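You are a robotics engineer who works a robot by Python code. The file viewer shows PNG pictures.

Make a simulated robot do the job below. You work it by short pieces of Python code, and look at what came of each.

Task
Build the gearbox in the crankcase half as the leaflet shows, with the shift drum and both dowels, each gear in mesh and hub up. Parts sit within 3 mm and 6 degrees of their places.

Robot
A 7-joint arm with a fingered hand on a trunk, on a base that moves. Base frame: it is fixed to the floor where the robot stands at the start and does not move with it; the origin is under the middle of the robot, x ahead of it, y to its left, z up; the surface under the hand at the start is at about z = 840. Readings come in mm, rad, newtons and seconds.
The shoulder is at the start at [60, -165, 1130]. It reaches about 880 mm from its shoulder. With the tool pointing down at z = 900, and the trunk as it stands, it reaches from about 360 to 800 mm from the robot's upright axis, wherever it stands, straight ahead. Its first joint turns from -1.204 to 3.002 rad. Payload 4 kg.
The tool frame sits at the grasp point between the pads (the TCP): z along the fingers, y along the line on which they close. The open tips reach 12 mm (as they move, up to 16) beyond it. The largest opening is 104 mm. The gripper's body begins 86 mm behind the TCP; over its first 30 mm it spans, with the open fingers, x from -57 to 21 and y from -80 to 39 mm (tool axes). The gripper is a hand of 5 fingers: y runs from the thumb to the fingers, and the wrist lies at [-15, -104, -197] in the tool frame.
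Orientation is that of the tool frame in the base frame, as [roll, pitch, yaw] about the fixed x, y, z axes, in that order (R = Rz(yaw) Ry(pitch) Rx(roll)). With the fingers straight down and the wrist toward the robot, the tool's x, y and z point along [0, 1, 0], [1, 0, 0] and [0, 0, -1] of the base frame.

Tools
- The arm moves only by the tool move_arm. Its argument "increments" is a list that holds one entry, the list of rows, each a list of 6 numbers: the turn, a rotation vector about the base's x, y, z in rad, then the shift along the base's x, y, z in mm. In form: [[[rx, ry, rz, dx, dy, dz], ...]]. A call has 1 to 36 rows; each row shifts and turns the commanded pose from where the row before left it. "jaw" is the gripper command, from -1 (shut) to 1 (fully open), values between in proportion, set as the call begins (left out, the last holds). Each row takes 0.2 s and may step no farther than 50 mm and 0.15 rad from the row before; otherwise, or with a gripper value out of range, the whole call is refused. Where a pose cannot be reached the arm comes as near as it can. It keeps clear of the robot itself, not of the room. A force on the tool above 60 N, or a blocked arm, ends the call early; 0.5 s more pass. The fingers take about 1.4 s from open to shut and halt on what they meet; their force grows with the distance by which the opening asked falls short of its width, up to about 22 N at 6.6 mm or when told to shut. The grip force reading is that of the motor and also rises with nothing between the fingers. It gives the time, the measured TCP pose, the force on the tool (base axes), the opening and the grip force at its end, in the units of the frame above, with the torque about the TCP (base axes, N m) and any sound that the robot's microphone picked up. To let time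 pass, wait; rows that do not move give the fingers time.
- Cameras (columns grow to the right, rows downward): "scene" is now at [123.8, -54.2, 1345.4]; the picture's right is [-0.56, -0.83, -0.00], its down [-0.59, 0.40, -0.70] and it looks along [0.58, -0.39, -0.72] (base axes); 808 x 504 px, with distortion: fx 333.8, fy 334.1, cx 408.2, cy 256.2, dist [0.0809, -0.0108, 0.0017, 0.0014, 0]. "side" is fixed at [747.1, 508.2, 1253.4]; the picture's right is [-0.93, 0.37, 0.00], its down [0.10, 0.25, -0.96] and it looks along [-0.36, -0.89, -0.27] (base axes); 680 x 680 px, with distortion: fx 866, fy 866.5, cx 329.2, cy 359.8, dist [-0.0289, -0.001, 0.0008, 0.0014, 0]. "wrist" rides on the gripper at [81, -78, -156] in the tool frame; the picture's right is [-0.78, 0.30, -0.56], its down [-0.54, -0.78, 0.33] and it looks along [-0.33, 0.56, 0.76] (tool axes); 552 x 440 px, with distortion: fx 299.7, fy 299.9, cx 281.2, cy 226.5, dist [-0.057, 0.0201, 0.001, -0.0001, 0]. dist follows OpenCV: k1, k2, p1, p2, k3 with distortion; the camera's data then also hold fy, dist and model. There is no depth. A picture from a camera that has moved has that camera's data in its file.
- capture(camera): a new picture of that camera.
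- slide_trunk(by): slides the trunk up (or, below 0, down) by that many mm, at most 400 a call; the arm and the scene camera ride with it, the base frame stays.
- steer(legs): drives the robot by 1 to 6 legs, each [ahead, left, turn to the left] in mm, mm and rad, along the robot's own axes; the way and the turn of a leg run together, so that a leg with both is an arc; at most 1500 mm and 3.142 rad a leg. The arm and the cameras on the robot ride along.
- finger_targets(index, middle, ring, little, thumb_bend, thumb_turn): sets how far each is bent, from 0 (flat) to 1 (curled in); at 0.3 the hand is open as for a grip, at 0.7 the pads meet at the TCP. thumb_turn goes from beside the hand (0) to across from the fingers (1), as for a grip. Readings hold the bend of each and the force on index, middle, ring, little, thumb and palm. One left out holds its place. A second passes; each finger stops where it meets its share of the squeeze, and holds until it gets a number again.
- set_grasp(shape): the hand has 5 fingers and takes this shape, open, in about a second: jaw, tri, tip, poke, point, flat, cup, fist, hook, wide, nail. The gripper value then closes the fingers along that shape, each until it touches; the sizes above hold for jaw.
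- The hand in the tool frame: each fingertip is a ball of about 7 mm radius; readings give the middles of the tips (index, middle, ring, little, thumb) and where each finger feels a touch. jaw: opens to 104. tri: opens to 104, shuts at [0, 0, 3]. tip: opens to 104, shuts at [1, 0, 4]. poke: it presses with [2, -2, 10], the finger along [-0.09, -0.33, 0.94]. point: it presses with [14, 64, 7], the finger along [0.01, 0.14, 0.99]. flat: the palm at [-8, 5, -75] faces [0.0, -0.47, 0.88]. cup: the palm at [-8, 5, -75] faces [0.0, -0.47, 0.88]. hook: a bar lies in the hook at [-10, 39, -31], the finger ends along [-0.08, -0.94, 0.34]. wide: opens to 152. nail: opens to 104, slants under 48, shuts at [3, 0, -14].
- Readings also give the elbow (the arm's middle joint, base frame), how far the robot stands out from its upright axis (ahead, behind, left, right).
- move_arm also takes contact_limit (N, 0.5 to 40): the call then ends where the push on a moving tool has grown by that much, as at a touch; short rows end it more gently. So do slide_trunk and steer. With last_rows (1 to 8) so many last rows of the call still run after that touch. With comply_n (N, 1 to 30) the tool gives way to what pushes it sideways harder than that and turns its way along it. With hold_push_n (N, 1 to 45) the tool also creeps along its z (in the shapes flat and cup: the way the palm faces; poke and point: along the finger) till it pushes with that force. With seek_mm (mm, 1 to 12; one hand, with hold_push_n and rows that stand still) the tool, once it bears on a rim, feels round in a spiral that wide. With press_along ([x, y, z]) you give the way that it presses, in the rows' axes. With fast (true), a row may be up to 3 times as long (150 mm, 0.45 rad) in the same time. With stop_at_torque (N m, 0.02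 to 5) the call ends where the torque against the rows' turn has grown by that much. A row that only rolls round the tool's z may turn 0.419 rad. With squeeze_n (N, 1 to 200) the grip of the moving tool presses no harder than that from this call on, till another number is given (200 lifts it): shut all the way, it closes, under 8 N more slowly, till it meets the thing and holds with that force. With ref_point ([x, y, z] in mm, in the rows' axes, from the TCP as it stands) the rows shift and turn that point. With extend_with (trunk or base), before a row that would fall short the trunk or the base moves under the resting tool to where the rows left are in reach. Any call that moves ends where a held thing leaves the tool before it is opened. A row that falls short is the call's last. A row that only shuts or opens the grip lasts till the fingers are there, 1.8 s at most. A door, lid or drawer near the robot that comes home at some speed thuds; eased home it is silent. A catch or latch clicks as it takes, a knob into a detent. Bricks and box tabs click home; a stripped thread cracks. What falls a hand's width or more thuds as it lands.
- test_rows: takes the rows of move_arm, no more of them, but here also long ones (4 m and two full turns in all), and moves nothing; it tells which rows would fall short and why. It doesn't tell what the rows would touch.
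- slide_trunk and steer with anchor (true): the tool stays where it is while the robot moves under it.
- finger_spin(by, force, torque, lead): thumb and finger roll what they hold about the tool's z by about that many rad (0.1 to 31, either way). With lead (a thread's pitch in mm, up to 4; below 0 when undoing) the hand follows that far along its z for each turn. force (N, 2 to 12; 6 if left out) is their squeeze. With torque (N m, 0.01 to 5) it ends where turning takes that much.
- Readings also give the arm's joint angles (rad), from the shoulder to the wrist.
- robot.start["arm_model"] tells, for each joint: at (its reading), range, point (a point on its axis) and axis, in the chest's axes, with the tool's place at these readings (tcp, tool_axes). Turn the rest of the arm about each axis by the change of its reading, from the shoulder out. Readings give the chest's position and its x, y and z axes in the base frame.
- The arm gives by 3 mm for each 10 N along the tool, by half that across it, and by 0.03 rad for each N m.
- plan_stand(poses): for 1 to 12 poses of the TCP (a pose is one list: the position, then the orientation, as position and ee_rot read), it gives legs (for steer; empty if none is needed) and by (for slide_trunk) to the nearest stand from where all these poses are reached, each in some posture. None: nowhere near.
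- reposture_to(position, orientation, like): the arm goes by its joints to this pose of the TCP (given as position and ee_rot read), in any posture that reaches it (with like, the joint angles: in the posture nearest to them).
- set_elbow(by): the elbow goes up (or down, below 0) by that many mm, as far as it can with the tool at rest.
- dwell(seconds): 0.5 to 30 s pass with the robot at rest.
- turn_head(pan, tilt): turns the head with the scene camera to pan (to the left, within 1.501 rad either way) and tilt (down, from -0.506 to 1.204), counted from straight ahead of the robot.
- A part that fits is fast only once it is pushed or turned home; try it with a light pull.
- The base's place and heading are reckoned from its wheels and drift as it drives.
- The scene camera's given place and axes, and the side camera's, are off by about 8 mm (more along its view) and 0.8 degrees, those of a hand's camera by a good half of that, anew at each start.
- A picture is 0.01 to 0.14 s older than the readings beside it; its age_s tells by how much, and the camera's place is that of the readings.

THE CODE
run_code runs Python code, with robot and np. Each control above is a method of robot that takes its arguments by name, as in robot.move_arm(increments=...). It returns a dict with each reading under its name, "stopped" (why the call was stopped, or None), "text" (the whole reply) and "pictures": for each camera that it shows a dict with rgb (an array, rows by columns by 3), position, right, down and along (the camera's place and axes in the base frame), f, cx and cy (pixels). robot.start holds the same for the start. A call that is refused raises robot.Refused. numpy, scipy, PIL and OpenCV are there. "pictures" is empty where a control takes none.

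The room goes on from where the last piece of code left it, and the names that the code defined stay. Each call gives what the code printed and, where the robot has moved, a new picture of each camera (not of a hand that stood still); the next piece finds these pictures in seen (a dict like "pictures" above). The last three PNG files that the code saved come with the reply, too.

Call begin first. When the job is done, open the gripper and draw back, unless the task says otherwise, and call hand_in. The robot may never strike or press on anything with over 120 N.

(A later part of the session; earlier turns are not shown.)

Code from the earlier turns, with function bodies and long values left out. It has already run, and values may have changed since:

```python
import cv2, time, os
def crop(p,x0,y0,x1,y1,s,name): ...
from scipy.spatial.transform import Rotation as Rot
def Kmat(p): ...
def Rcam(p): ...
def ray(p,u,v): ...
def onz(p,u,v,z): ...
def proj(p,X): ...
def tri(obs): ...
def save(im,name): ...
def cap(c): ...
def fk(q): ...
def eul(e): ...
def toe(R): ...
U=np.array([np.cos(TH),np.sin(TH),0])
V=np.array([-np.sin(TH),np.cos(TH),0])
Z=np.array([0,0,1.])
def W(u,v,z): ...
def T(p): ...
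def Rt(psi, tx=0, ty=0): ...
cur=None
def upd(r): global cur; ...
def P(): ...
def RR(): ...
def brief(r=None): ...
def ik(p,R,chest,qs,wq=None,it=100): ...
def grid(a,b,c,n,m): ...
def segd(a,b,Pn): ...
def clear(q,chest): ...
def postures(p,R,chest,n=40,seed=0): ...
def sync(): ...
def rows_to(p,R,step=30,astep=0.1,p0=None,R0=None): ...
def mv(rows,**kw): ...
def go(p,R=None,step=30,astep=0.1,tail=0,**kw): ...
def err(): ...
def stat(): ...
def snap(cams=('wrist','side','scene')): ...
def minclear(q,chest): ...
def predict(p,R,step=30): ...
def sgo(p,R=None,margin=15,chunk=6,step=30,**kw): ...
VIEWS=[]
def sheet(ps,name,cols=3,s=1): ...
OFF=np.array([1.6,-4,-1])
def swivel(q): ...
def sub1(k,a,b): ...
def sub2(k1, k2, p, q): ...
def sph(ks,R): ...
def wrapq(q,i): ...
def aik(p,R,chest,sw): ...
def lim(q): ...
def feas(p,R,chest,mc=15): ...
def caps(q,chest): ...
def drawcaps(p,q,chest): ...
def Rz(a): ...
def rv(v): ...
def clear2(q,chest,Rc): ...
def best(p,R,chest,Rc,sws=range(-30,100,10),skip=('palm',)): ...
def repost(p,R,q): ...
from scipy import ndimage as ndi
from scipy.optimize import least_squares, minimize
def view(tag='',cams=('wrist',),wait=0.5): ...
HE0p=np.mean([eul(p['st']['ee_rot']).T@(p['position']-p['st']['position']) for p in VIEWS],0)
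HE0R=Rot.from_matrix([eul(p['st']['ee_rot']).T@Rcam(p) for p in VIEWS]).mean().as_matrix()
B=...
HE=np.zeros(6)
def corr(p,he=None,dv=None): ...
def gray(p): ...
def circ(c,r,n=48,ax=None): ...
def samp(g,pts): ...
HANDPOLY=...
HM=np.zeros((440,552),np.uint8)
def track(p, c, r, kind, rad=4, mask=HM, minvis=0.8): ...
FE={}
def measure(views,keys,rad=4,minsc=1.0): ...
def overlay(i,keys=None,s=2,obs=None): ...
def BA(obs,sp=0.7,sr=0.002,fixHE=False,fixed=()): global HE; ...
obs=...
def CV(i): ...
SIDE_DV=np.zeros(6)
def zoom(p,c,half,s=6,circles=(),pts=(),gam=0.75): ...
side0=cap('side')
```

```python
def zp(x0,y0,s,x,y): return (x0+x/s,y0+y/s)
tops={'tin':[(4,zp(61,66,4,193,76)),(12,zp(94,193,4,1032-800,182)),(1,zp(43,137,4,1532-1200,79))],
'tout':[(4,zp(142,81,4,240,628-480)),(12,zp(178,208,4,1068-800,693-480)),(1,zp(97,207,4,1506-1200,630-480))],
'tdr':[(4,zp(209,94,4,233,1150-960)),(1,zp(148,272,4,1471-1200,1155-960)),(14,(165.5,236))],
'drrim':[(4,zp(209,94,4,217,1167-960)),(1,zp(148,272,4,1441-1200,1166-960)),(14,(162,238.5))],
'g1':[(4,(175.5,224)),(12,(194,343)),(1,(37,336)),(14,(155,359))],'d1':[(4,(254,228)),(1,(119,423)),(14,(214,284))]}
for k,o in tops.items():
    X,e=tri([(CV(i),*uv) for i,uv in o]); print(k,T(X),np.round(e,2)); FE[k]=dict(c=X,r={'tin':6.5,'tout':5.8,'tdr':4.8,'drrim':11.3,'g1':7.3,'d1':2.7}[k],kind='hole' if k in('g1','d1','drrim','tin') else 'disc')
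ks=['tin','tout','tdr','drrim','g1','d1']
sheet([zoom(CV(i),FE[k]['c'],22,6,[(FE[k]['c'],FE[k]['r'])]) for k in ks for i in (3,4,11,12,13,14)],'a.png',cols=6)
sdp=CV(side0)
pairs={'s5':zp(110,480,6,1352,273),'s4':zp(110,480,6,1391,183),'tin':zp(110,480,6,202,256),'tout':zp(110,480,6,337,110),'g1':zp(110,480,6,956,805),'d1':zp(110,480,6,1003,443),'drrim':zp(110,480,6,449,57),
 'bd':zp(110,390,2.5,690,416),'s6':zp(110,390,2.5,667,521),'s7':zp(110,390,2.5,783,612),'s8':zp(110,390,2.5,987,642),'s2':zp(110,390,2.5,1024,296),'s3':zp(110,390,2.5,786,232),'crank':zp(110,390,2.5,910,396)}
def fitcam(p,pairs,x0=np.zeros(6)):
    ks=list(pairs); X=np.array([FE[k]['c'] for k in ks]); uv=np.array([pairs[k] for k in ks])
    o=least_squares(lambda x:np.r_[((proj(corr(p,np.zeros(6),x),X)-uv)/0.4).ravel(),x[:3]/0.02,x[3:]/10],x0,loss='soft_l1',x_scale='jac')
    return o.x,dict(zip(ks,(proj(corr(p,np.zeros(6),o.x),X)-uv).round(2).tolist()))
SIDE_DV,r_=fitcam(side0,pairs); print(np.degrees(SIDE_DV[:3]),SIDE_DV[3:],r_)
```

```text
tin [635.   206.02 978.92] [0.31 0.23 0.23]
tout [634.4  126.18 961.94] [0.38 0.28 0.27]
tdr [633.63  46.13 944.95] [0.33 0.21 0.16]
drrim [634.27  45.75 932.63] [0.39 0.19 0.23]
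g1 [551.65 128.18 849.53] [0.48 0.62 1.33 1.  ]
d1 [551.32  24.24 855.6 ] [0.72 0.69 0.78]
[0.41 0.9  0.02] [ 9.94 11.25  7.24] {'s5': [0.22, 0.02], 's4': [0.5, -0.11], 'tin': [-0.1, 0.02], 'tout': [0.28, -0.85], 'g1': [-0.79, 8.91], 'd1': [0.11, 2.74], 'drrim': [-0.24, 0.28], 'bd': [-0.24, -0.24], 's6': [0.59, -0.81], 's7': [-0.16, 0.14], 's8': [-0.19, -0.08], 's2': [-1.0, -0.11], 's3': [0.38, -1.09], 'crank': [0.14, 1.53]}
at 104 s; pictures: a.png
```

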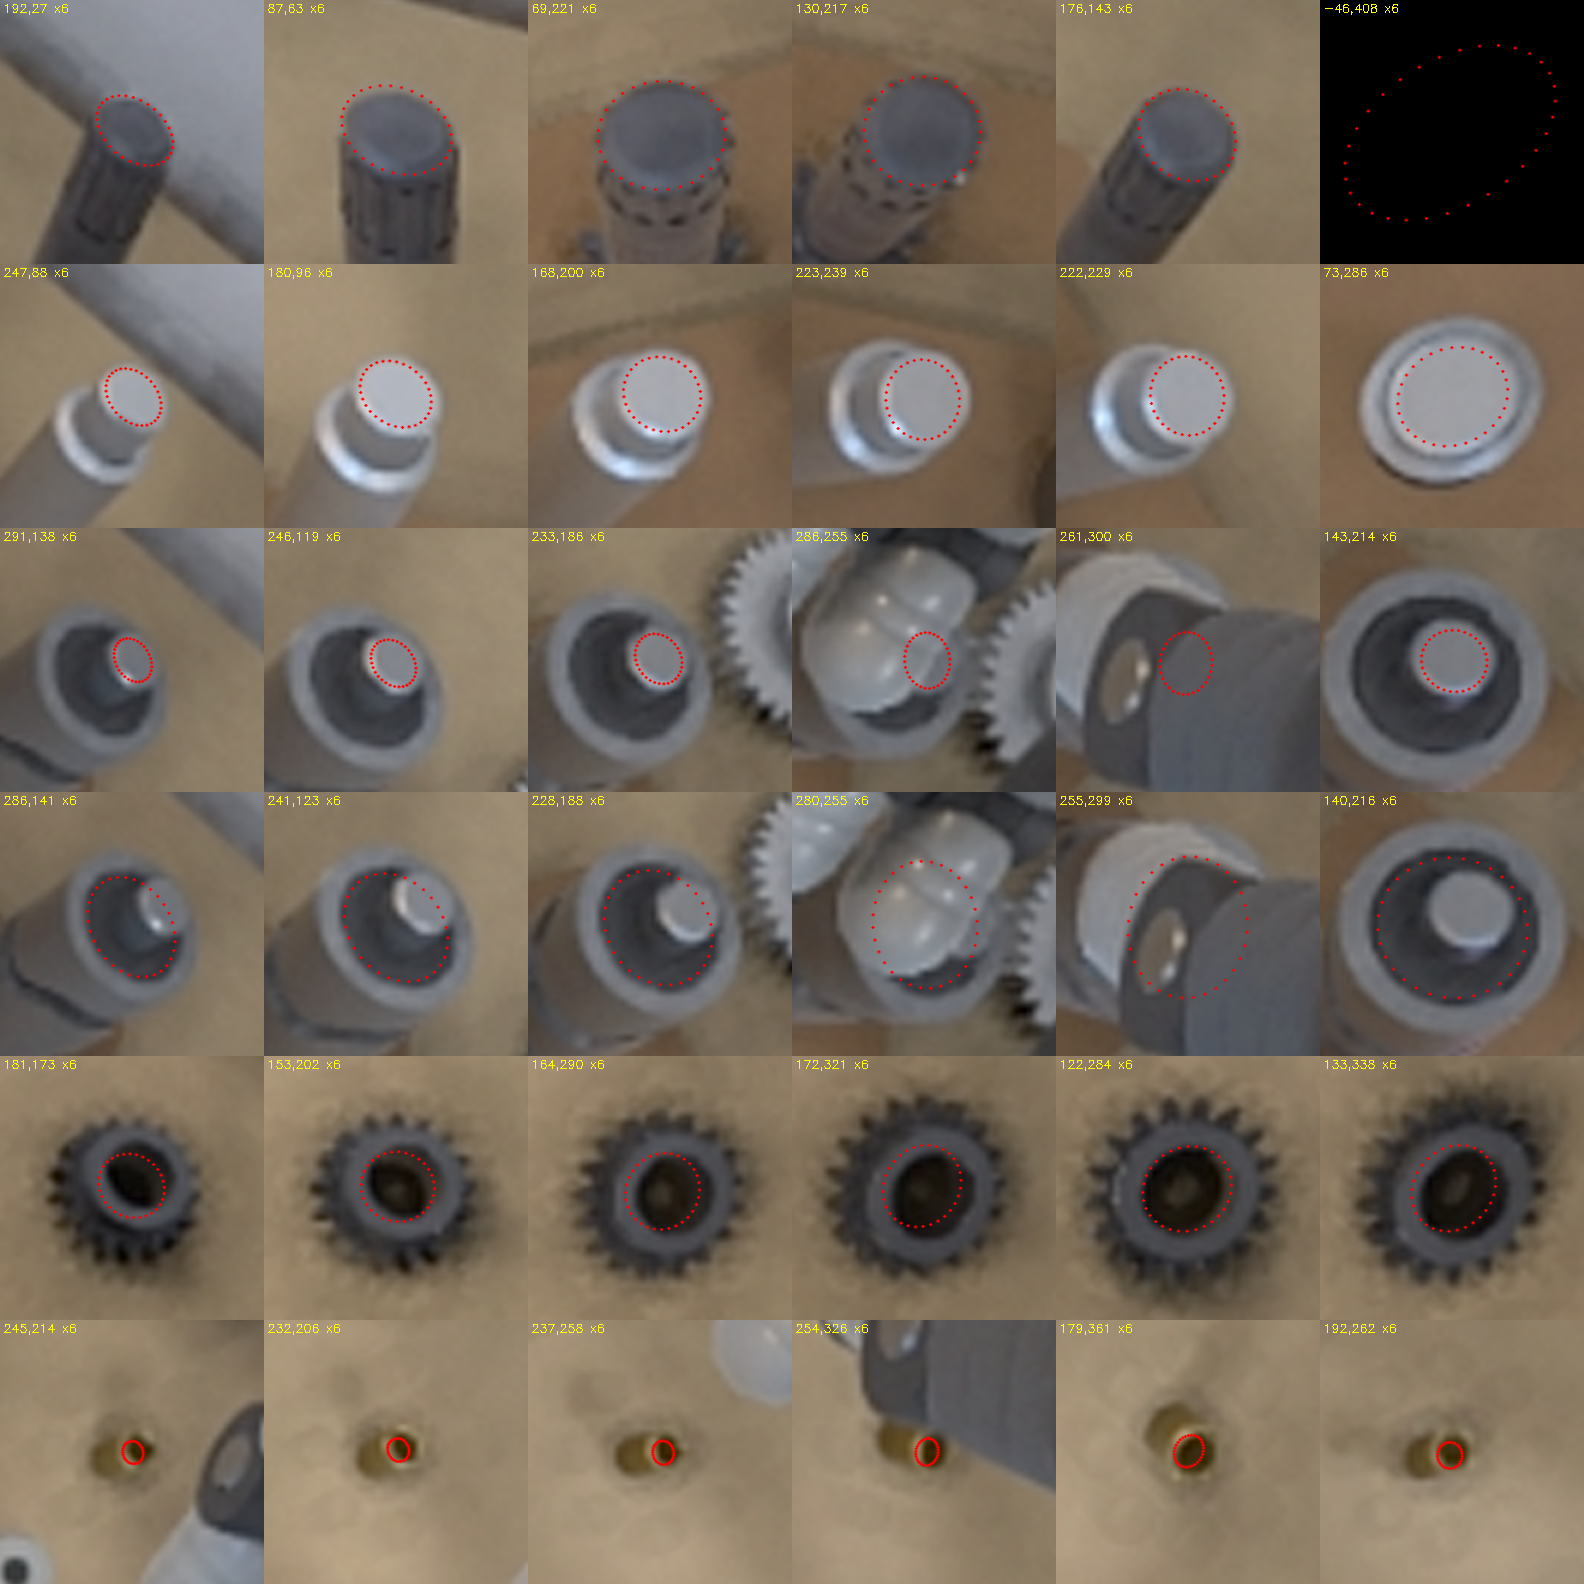

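```python
def CH(): return np.array(cur['chest position'])
def Q(): return np.array(cur['joint angles'])
def options(p,R,sws=range(20,120,5),ch=None):
    ch=CH() if ch is None else ch; o=[]
    for sw in sws:
        for q in aik(p,R,ch,sw):
            if q[1]<1.57 and q[5]<0 and lim(q)>0: o.append((sw,round(lim(q),2),minclear(q,ch),q))
    return o
def clear(q,chest): return clear2(q,chest,np.eye(3))
def jgo(p,R,sw,margin=25,zmin=None):
    qs=options(p,R,[sw])
    if not qs: print('no posture'); return None
    qb=qs[0][3]; qa=Q(); ch=CH()
    path=[qa+(qb-qa)*t for t in np.linspace(0,1,20)]
    c=min(minclear(q,ch) for q in path); tp=np.array([T(fk(q)[0]+ch+OFF) for q in path])
    if c[0]<margin or tp[:,2].min()<(zmin or min(p[2],P()[2])-30): print('NOT GOING',c,tp.min(0),tp.max(0)); return None
    return repost(p,R,qb)
for p_,R_ in [(W(590,-80,1150),Rt(-60)),(W(600,-200,1100),Rt(-70)),(W(610,-260,1000),Rt(-70)),(W(610,-180,980),Rt(-80))]:
    print(T(p_),[o[:3] for o in options(p_,R_,range(20,80,10))])
```

```text
[ 590.  -80. 1150.] [(50, np.float64(0.02), (106, 'cam')), (60, np.float64(0.21), (106, 'cam')), (70, np.float64(0.33), (106, 'cam'))]
[ 600. -200. 1100.] [(60, np.float64(0.09), (77, 'cam')), (70, np.float64(0.39), (77, 'cam'))]
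[ 610. -260. 1000.] [(50, np.float64(0.03), (67, 'cam')), (60, np.float64(0.31), (67, 'cam')), (70, np.float64(0.59), (67, 'cam'))]
[ 610. -180.  980.] [(50, np.float64(0.14), (49, 'cam')), (60, np.float64(0.37), (49, 'cam')), (70, np.float64(0.47), (49, 'cam'))]
at 104 s; pictures: none, as the robot has not moved
```

```python
def st2(): print('uvz',T(P()),'sw',round(swivel(Q())),'q',Q(),'lim',round(lim(Q()),2),minclear(Q(),CH()),'fore',clear(Q(),CH())['fore'],'cz',CH()[2],'F',T(cur['ft_force']),cur['stopped'])
n0=len(VIEWS)
sgo(W(570,50,1150),Rt(-60)); st2()
jgo(W(590,-80,1150),Rt(-60),62); st2(); view('gears')
print(predict(W(600,-200,1100),Rt(-70)))
sgo(W(600,-200,1100),Rt(-70)); st2(); view('gears')
print(predict(W(610,-260,1000),Rt(-70)))
sheet(VIEWS[n0:],'a.png',cols=2)
```

```text
uvz [ 570.27   52.64 1150.8 ] sw 78 q [ 1.66  0.58 -1.84  1.69  1.25 -1.87  2.53] lim 0.14 (124, 'cam') fore (245, 204) cz 1403.5 F [-0.48  0.12 -0.2 ] None
uvz [ 589.26  -81.29 1150.  ] sw 66 q [ 1.95  0.85 -2.23  1.86  1.26 -1.63  2.42] lim 0.33 (106, 'cam') fore (222, 185) cz 1401.8 F [ 0.24 -1.09  0.4 ] None
((77, 'cam'), np.float64(0.0016356932893858954), array([ 1.91,  1.09, -2.34,  1.81,  1.14, -1.53,  2.39]))
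uvz [ 599.37 -200.28 1098.6 ] sw 72 q [ 1.78  1.14 -2.14  1.81  1.08 -1.62  2.35] lim 0.39 (77, 'cam') fore (181, 160) cz 1397.8 F [ 0.11  0.26 -0.6 ] None
((67, 'cam'), np.float64(0.003939763258492626), array([ 1.59,  1.15, -2.22,  1.63,  0.98, -1.34,  2.35]))
at 110 s; pictures: scene, wrist, side, a.png
```

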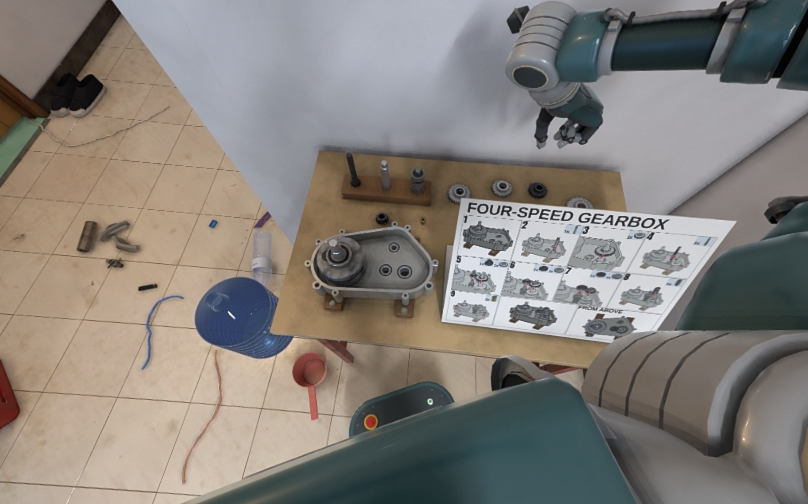

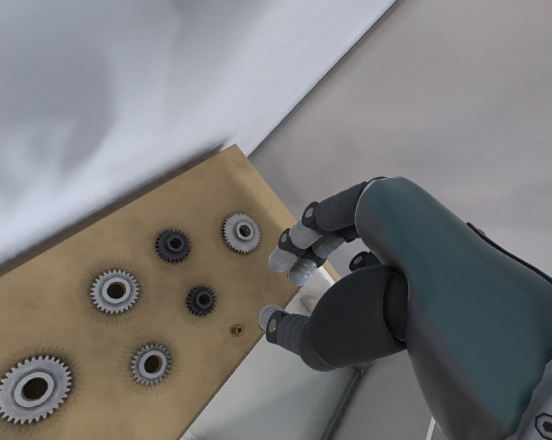

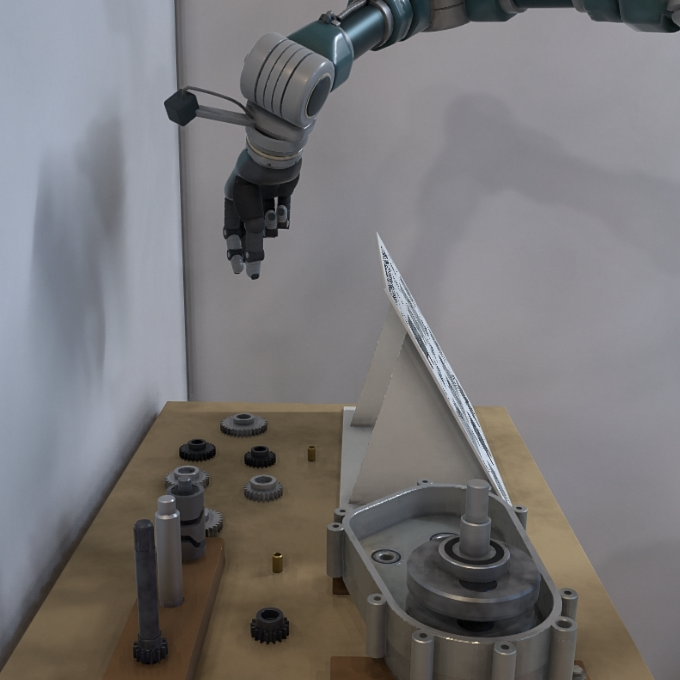

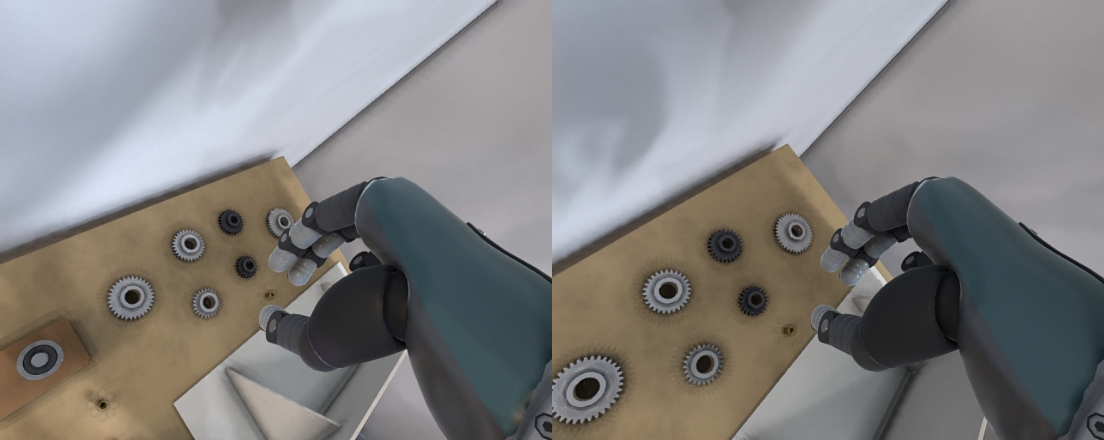

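```python
sgo(W(610,-260,1030),Rt(-70)); st2(); view('gears')
r=upd(robot.set_elbow(by=60)); st2()
sgo(W(620,-290,980),Rt(-60,8)); st2(); view('gears')
sgo(W(600,-190,980),Rt(-85,8)); st2(); view('gears')
sgo(W(630,-170,1000),Rt(-30,10)); st2(); view('gears')
sheet(VIEWS[-4:],'a.png',cols=2,s=1.5)
```

```text
uvz [ 611.15 -260.34 1029.3 ] sw 67 q [ 1.64  1.2  -2.17  1.68  0.98 -1.43  2.29] lim 0.39 (63, 'cam') fore (134, 146) cz 1393.8 F [-0.21  0.78  0.5 ] None
uvz [ 610.86 -260.68 1029.5 ] sw 55 q [ 1.89  1.1  -2.54  1.68  1.09 -1.29  2.37] lim 0.03 (64, 'cam') fore (132, 147) cz 1395.4 F [ 0.38 -0.39 -0.2 ] None
uvz [ 620.95 -290.27  980.1 ] sw 57 q [ 1.72  1.22 -2.4   1.56  1.06 -1.05  2.06] lim 0.17 (63, 'cam') fore (113, 139) cz 1389.2 F [-0.15 -0.17 -0.2 ] None
uvz [ 601.46 -190.43  979.5 ] sw 60 q [ 1.68  1.   -2.3   1.59  1.29 -1.35  2.57] lim 0.27 (48, 'cam') fore (118, 130) cz 1371.8 F [ 0.02 -0.32 -0.3 ] None
uvz [ 630.16 -170.1  1000.  ] sw 63 q [ 1.75  1.13 -2.3   1.69  1.01 -1.02  1.75] lim 0.27 (57, 'palm') fore (121, 147) cz 1371.8 F [ 0.18  0.08 -1.1 ] None
at 120 s; pictures: scene, wrist, side, a.png
```

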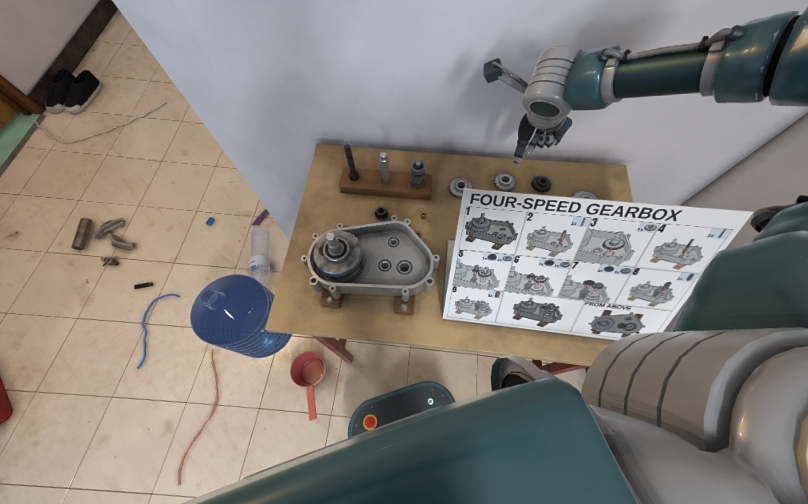

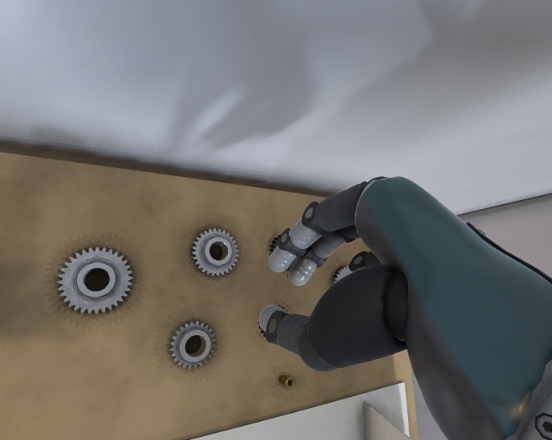

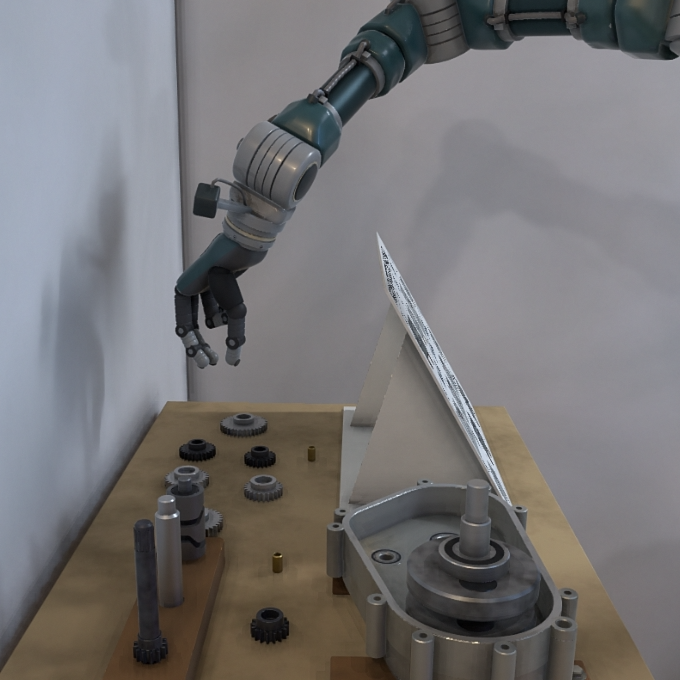

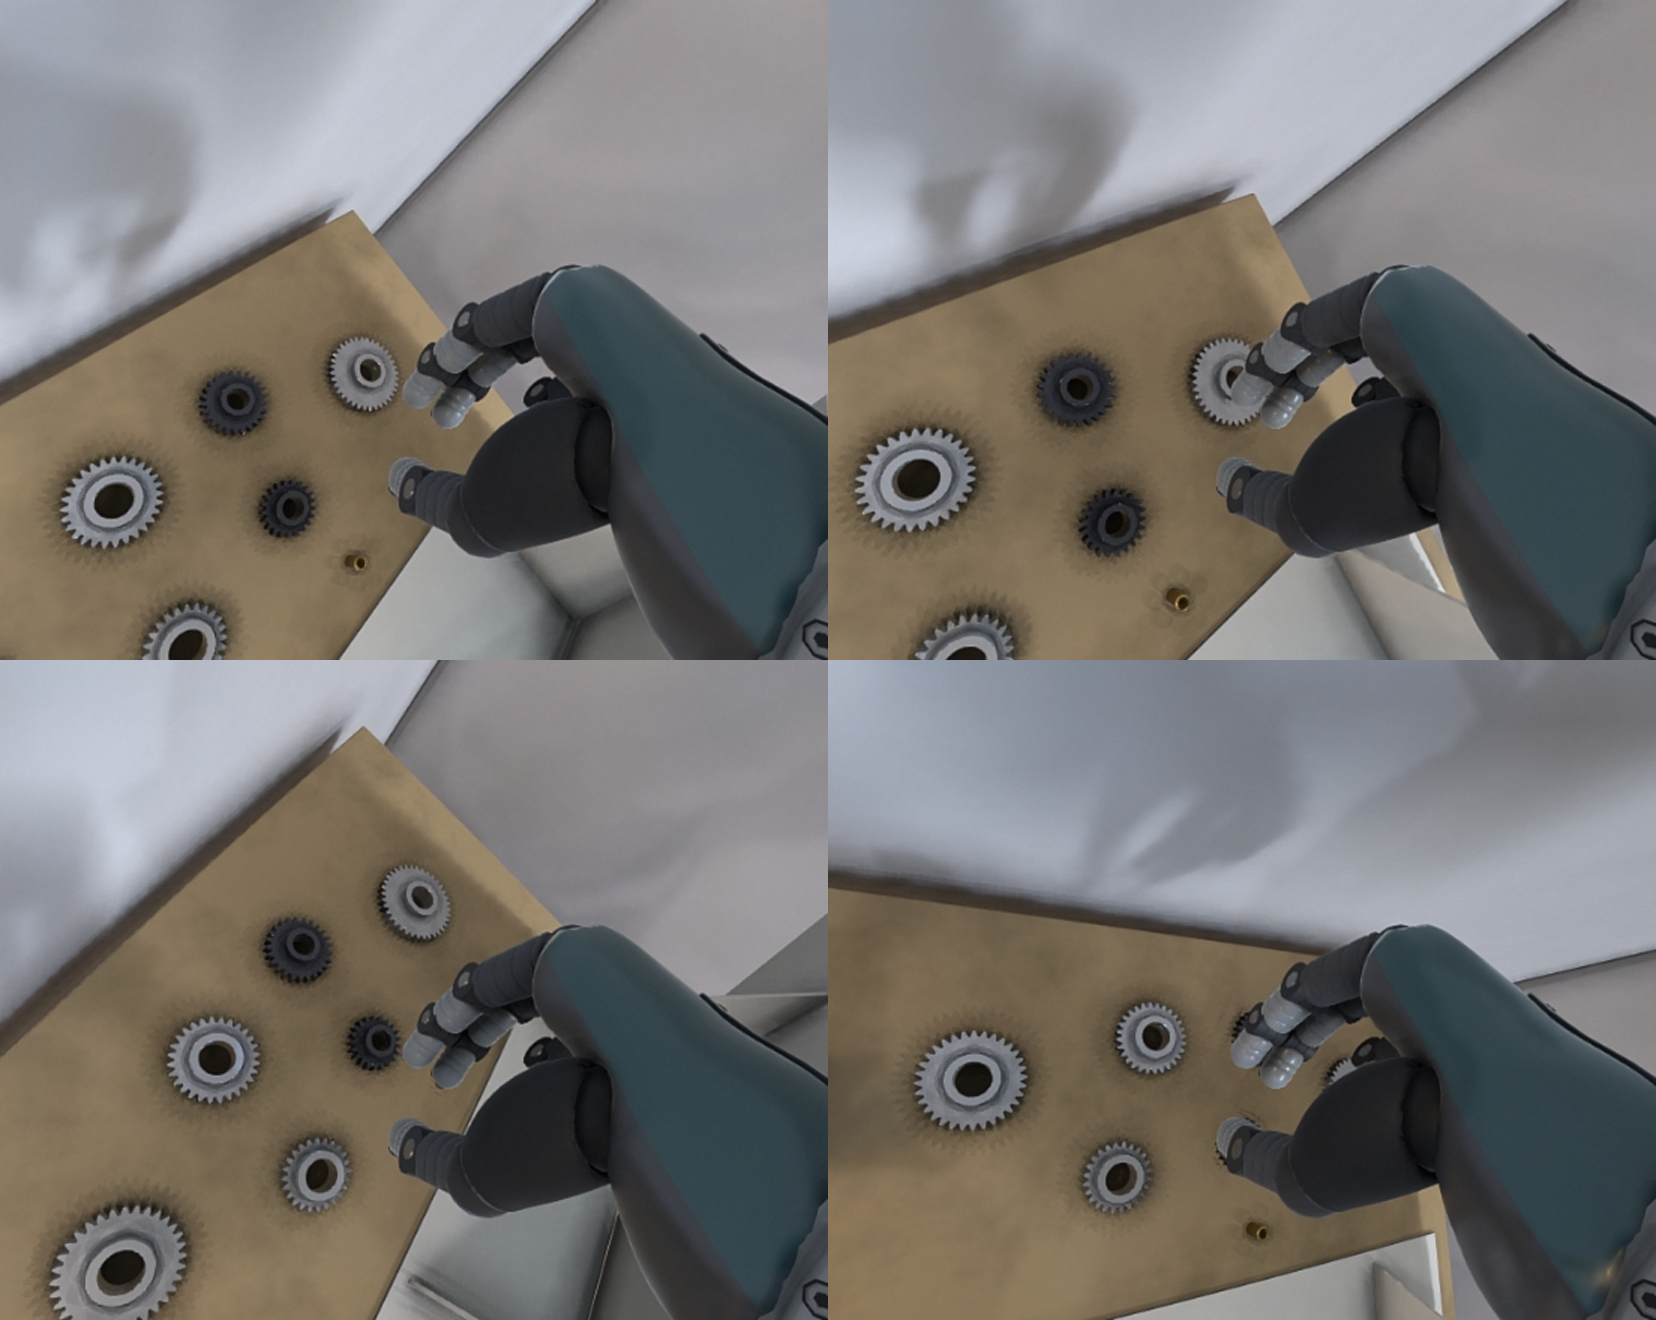

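```python
i6=len(VIEWS)-5; print(i6)
for k,uv,r in [('gA',(34,388),9.2),('gB',(116,290),9.2),('gC',(152,363),9.2),('gD',(176,243),7.4),('gE',(203,299),7.4),('gF',(245,231),9.2),('d2',(239,330),2.7)]:
    FE[k]=dict(c=onz(CV(i6),*uv,859),r=r,kind='hole'); print(k,T(FE[k]['c']))
FE['g1']['c']=W(552,128,859); FE['d1']['c']=W(551.5,24.2,858)
FE['tout']['r']=6.6; FE['tdr']['r']=5.8; FE['drrim']['r']=12
KEYS=[k for k in FE if k not in('tin','tout','tdr','drrim')]
allv=range(len(VIEWS))
for it in range(3):
    obs=measure(allv,KEYS,4 if it==0 else 2.5)
    res=BA(obs)
    for k in KEYS:
        s=[o[3] for o in obs if o[1]==k]
        if s: FE[k]['r']*=np.median(s)
for k,f in FE.items(): print(k,T(f['c']),round(f['r'],2),f.get('sd'),sum(o[1]==k for o in obs))
def rect(p,c,half=40,s=5):
    g=np.arange(-half,half,1/s); X=c+(-g[None,:,None])*V+(-g[:,None,None])*U
    uv=proj(p,X.reshape(-1,3)).reshape(len(g),len(g),2).astype(np.float32)
    im=cv2.remap(p['rgb'],uv[...,0],uv[...,1],cv2.INTER_CUBIC); return (255*(im/255.)**0.7).astype(np.uint8)
def bestview(c,views):
    b=[]
    for i in views:
        p=CV(i)
        if p['cam']!='wrist' or (c-p['position'])@p['along']<40: continue
        uv=proj(p,circ(c,35))
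        if uv.min()<0 or uv[:,0].max()>550 or uv[:,1].max()>438 or HM[uv[:,1].astype(int),uv[:,0].astype(int)].any(): continue
        d=c-p['position']; b.append((np.linalg.norm(d)**2/abs(d[2]),i))
    return sorted(b)[0][1]
GK=['gF','gA','gB','gC','gD','gE','g1']
sheet([rect(CV(bestview(FE[k]['c'],allv)),FE[k]['c']-8*Z) for k in GK],'a.png',cols=4)
```

```text
16
gA [645.77 -64.1  859.  ]
gB [ 672.46 -174.09  859.  ]
gC [ 581.53 -150.4   859.  ]
gD [ 673.95 -267.02  859.  ]
gE [ 593.57 -244.69  859.  ]
gF [ 624.53 -365.57  859.  ]
d2 [ 527.57 -253.83  859.  ]
HE [ 0.17 -0.14 -0.31] [-2.65 -3.48  3.94] sd [0.07 0.08 0.08] [0.92 0.6  1.21] med res 0.06763612349044573 n>1 1 178
HE [ 0.17 -0.13 -0.32] [-2.71 -3.48  3.92] sd [0.07 0.08 0.08] [0.92 0.6  1.21] med res 0.06297571231368575 n>1 1 178
HE [ 0.17 -0.13 -0.32] [-2.74 -3.47  3.93] sd [0.07 0.08 0.08] [0.92 0.61 1.21] med res 0.0652872785819476 n>1 1 178
B1 [332.55 233.21 917.  ] 5.3 None 1
s1 [318.63 190.26 917.  ] 2.74 None 1
s2 [329.91  45.91 920.53] 2.67 [0.46 0.44 1.53] 5
B2 [356.53  -0.89 920.17] 4.97 [0.42 0.43 1.53] 7
s3 [409.9  -10.87 920.31] 2.53 [0.38 0.52 1.61] 5
s5 [496.49  87.04 920.46] 2.59 [0.42 0.43 1.47] 13
s6 [465.42 203.03 920.54] 2.67 [0.53 0.53 1.5 ] 10
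s7 [436.18 249.65 920.3 ] 2.69 [0.59 0.59 1.52] 8
s8 [382.48 261.69 920.45] 2.62 [0.69 0.8  1.82] 2
bd [451.93  84.71 890.7 ] 11.93 [0.43 0.43 1.49] 12
bi [394.04  97.01 890.62] 13.41 [0.44 0.43 1.51] 11
bo [393.71  54.21 890.66] 15.87 [0.41 0.42 1.53] 9
crank [394.48 190.92 954.5 ] 21.84 [0.51 0.51 1.49] 10
s4 [490.49  57.04 920.54] 2.49 [0.4  0.43 1.49] 9
tin [635.   206.02 978.92] 6.5 None 0
tout [634.4  126.18 961.94] 6.6 None 0
tdr [633.63  46.13 944.95] 5.8 None 0
drrim [634.27  45.75 932.63] 12 None 0
g1 [550.97 128.47 858.52] 7.2 [0.51 0.5  1.5 ] 15
d1 [551.5   24.2  858.36] 2.89 [0.44 0.46 1.53] 11
gA [645.11 -64.69 858.34] 9.74 [0.5  0.53 1.53] 9
gB [ 672.57 -175.41  858.46] 9.77 [0.55 0.57 1.58] 11
gC [ 579.78 -151.5   858.24] 9.92 [0.5  0.48 1.64] 5
gD [ 674.56 -267.51  859.12] 6.91 [0.61 0.71 1.68] 8
gE [ 592.34 -246.42  859.05] 7.32 [0.56 0.57 1.68] 6
gF [ 625.69 -366.78  858.79] 9.69 [0.73 0.94 1.77] 5
d2 [ 527.46 -255.13  858.68] 3.01 [0.56 0.54 1.6 ] 7
at 120 s; pictures: a.png
```

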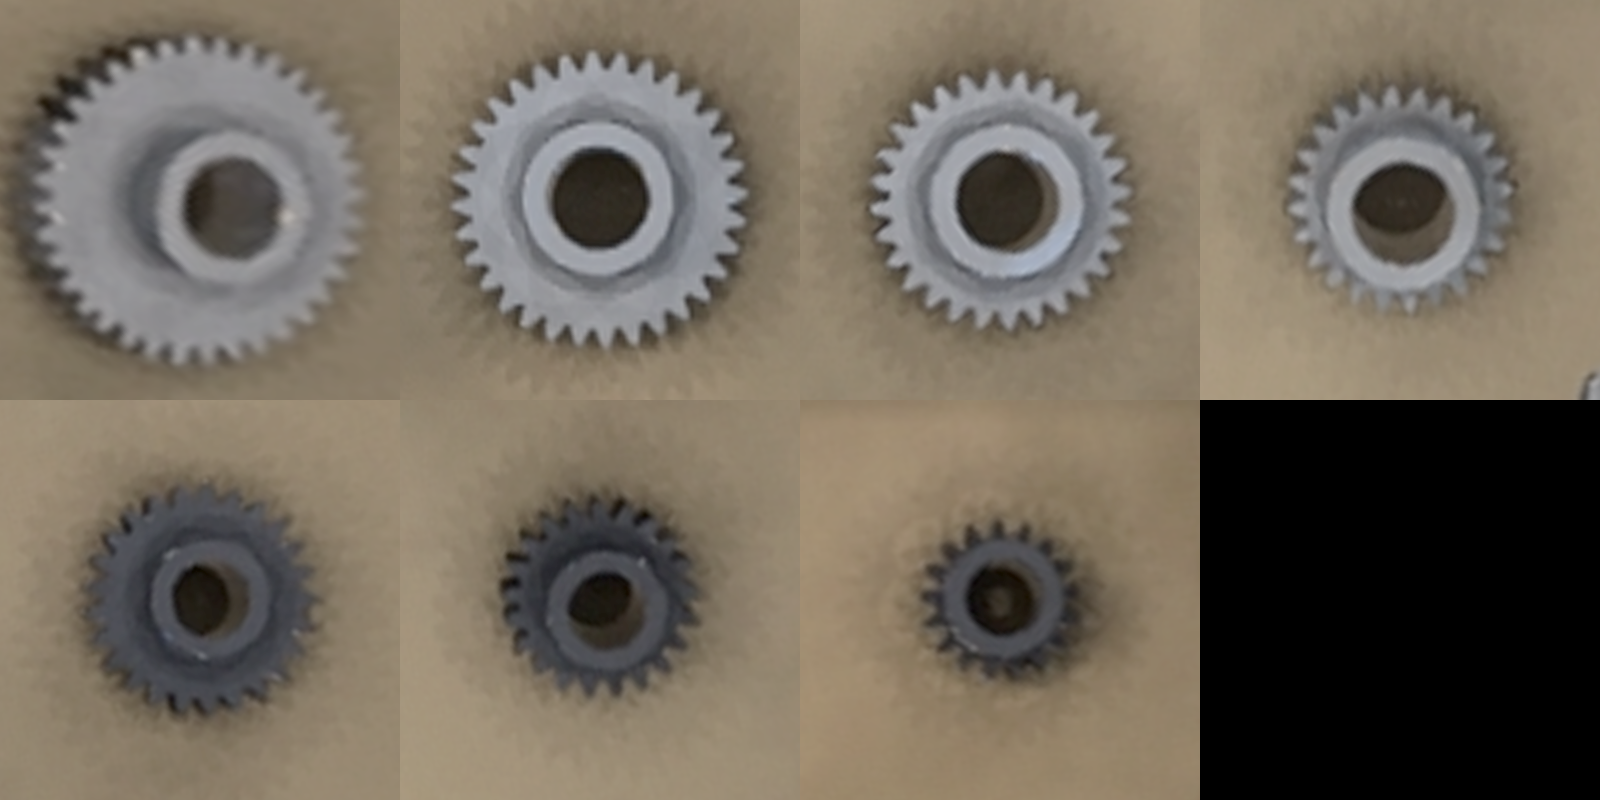

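```python
def polar(p,c,rs,n=720,ax=None):
    g=p['g'] if 'g' in p else gray(p)
    return np.array([samp(g,proj(p,circ(c,r,n,ax))) for r in rs])
for k in GK:
    p=CV(bestview(FE[k]['c'],allv)); rs=np.arange(10,36,0.5); po=polar(p,FE[k]['c']-8*Z,rs); F=np.fft.rfft(po,axis=1)[:,10:50]
    j,n=np.unravel_index(np.abs(F).argmax(),F.shape); print(k,'N',n+10,'r',rs[j],(np.abs(F[j])/360).round(0)[max(0,n-2):n+3])
    FE[k]['N']=n+10
sdp=CV(side0)
def trk(p,keys,rad=3):
    o={}
    for k in keys:
        t=track(p,FE[k]['c'],FE[k]['r'],FE[k]['kind'],rad,mask=None)
        if t and t[2]>1.0: o[k]=t[0]
    return o
for it in range(2):
    pr=trk(CV(side0),['s2','s3','s4','s5','s6','s7','s8','bd','g1','d1','gB','gC','gD','gE','gF','d2','crank'],4 if it==0 else 2)
    SIDE_DV,r_=fitcam(side0,pr,SIDE_DV); print(np.degrees(SIDE_DV[:3]),SIDE_DV[3:],r_)
sdp=CV(side0)
pr=trk(sdp,['s1','B1'],7); print(pr)
FE['B1']['c']=onz(corr(VIEWS[5],HE,VIEWS[5]['dv']),*[o[2] for o in obs if o[1]=='B1'][0],920.4); FE['s1']['c']=onz(CV(5),*[o[2] for o in obs if o[1]=='s1'][0],920.4); print(T(FE['B1']['c']),T(FE['s1']['c']))
def at(c,z): return np.array([c[0],c[1],z])
cs=[(at(FE['tout']['c'],z),r) for z,r in [(961.5,6.5),(949,9.5),(868,9.5)]]+[(at(FE['tin']['c'],z),r) for z,r in [(978.5,6),(975,7),(886,8),(878,11.7),(868,11.7)]]+[(at(FE['drrim']['c'],z),r) for z,r in [(932,16),(868,16)]]
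cs+=[(at(FE['g1']['c'],z),r) for z,r in [(858.5,11.5),(850.5,16),(840.5,16)]]+[(at(FE['d1']['c'],z),r) for z,r in [(858.5,4.5),(840.5,4.5)]]
save(zoom(sdp,(220,575),(100,105),7,cs),'a.png')
```

```text
gF N 36 r 31.5 [ 2.  5. 16.  4.  2.]
gA N 32 r 27.5 [ 0.  4. 37.  4.  1.]
gB N 28 r 24.0 [ 1.  4. 32.  1.  1.]
gC N 24 r 21.0 [ 2.  3. 19.  6.  1.]
gD N 25 r 23.0 [2. 3. 7. 2. 3.]
gE N 20 r 18.5 [ 4.  1. 13.  1.  4.]
g1 N 17 r 14.5 [ 1.  4. 13.  4.  2.]
[0.33 0.48 0.01] [ 6.97 10.95  7.87] {'s2': [0.2, -0.16], 's3': [0.2, 0.26], 's4': [-0.12, -0.16], 's5': [-0.07, -0.05], 's6': [0.26, -0.08], 's7': [-0.13, 0.32], 's8': [-0.18, -0.12], 'bd': [0.17, 0.02], 'g1': [-0.04, -0.11], 'd1': [-0.08, 0.12], 'gB': [0.06, 0.03], 'gC': [0.13, 0.15], 'gD': [0.12, -0.05], 'gE': [-0.07, -0.07], 'gF': [-0.32, 0.02], 'd2': [-0.1, -0.04], 'crank': [-0.02, 0.01]}
[0.33 0.47 0.01] [ 6.92 10.95  7.91] {'s2': [0.21, -0.17], 's3': [0.19, 0.25], 's4': [-0.12, -0.15], 's5': [-0.07, -0.04], 's6': [0.25, -0.07], 's7': [-0.14, 0.3], 's8': [-0.2, -0.12], 'bd': [0.18, 0.04], 'g1': [-0.03, -0.14], 'd1': [-0.08, 0.13], 'gB': [0.07, 0.04], 'gC': [0.14, 0.13], 'gD': [0.08, -0.06], 'gE': [-0.07, -0.05], 'gF': [-0.32, 0.01], 'd2': [-0.09, -0.04], 'crank': [-0.0, 0.01]}
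{'s1': array([567.38, 592.34]), 'B1': array([563.61, 623.87])}
[335.88 232.19 920.4 ] [322.71 191.26 920.4 ]
at 120 s; pictures: a.png
```

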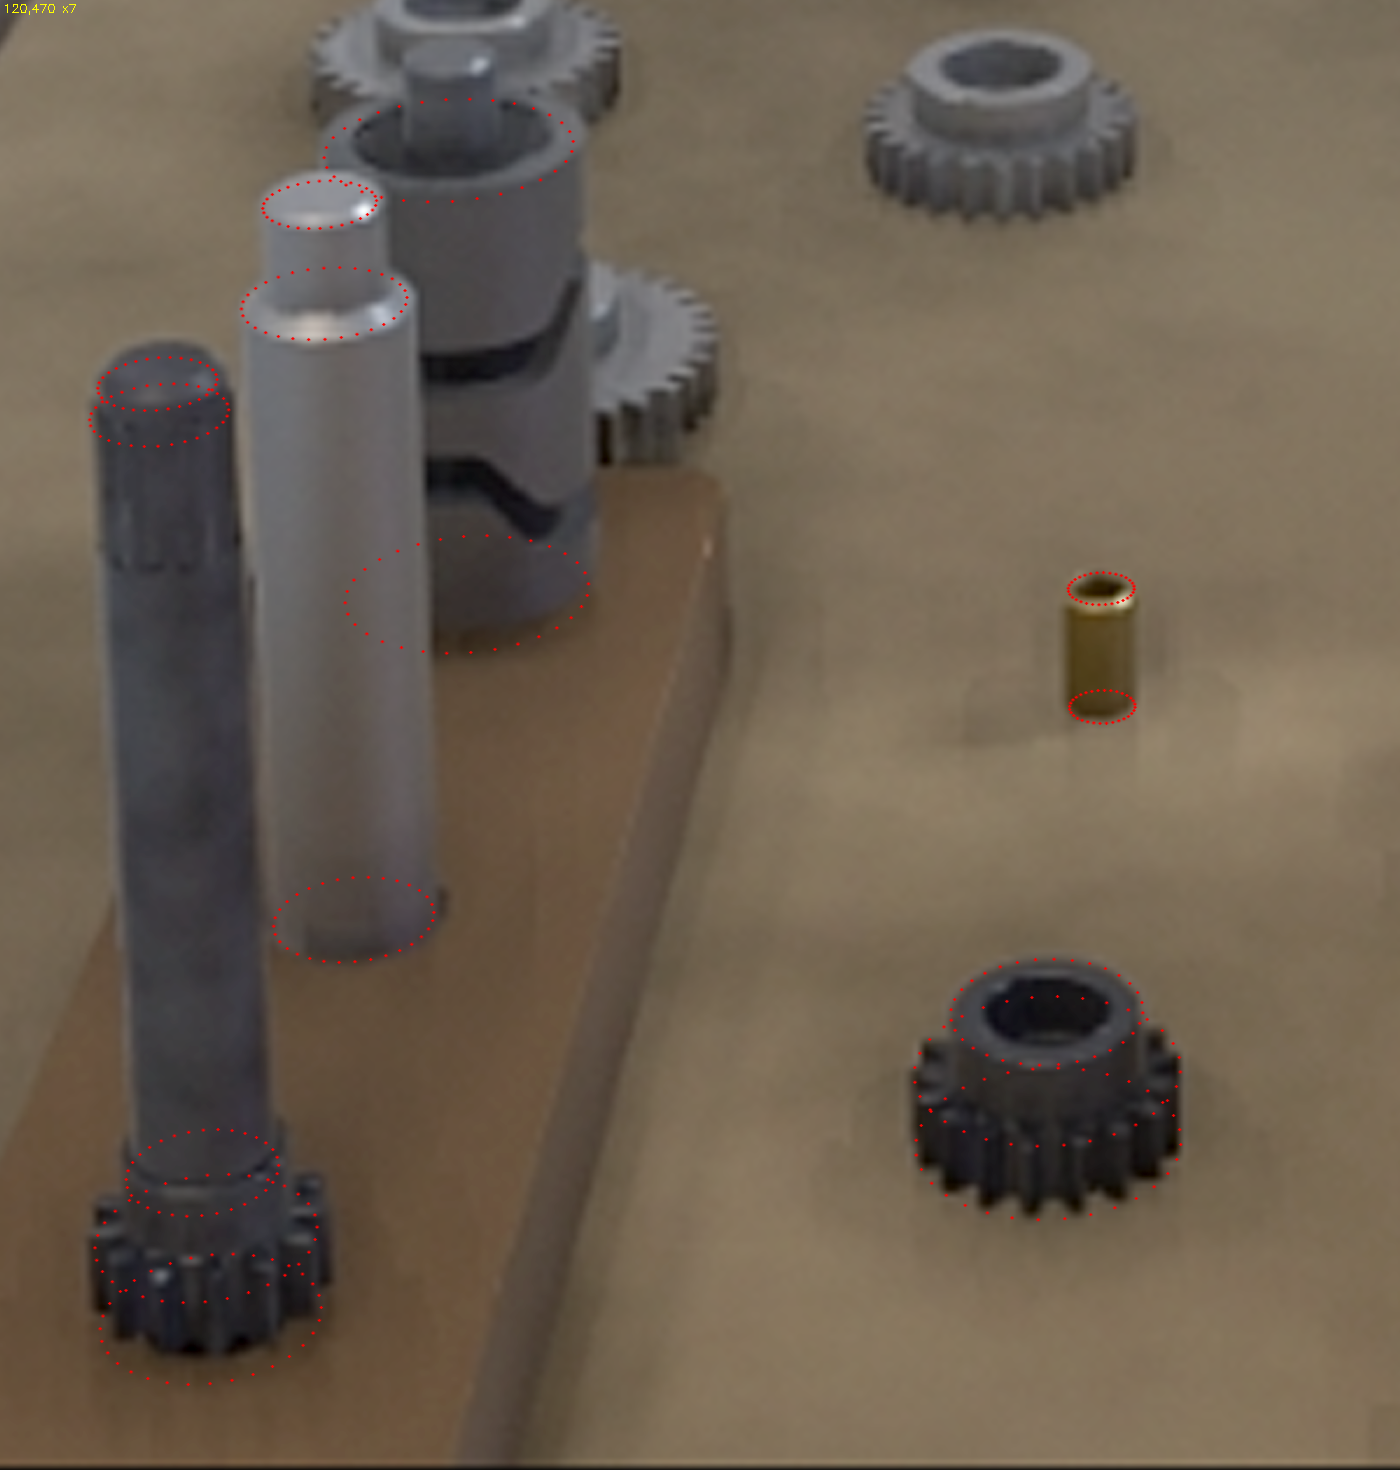

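```python
def jw(w): return float(np.clip(w/52.-1,-1,1))
sgo(W(620,-150,1090),Rt(-20)); st2()
sgo(W(634,126,1060),Rt(0),jaw=jw(42)); st2(); view('pre')
sgo(W(633.5,126.2,985),Rt(0)); st2(); pw,ps=view('pre',('wrist','side'))
print(cur['fingertips'],cur['grip_width'])
def tips(p=None):
    s=p['st'] if p else cur
    return np.array(s['position'])+np.array(s['fingertips'])[[0,1,4]]@eul(s['ee_rot']).T
sheet([zoom(CV(pw),FE['tout']['c'],70,5,[(FE['tout']['c'],6.6)],tips()),zoom(CV(ps),FE['tout']['c'],70,5,[(FE['tout']['c'],6.6)],tips())],'a.png',cols=2)
```

```text
uvz [ 620.03 -149.29 1091.1 ] sw 75 q [ 1.82  1.26 -2.14  1.95  0.83 -1.21  1.66] lim 0.42 (72, 'palm') fore (162, 190) cz 1378.4 F [0.33 0.25 0.9 ] None
uvz [ 634.26  127.31 1060.3 ] sw 70 q [ 1.59  0.56 -2.02  1.58  0.86 -1.13  1.72] lim 0.54 (50, 'palm') fore (178, 178) cz 1397.3 F [-0.42  1.02 -0.7 ] None
uvz [633.72 127.31 984.5 ] sw 68 q [ 1.46  0.5  -2.07  1.46  0.76 -1.03  1.8 ] lim 0.5 (50, 'palm') fore (123, 178) cz 1396.9 F [-0.54 -0.01  0.  ] None
[[8.7, 28.9, 4.2], [-9.2, 28.5, 3.7], [-25.2, -6.5, -56.5], [-36.6, -8.1, -61.6], [-0.1, -29.3, 2.9]] 40.4
at 127 s; pictures: scene, wrist, side, a.png
```

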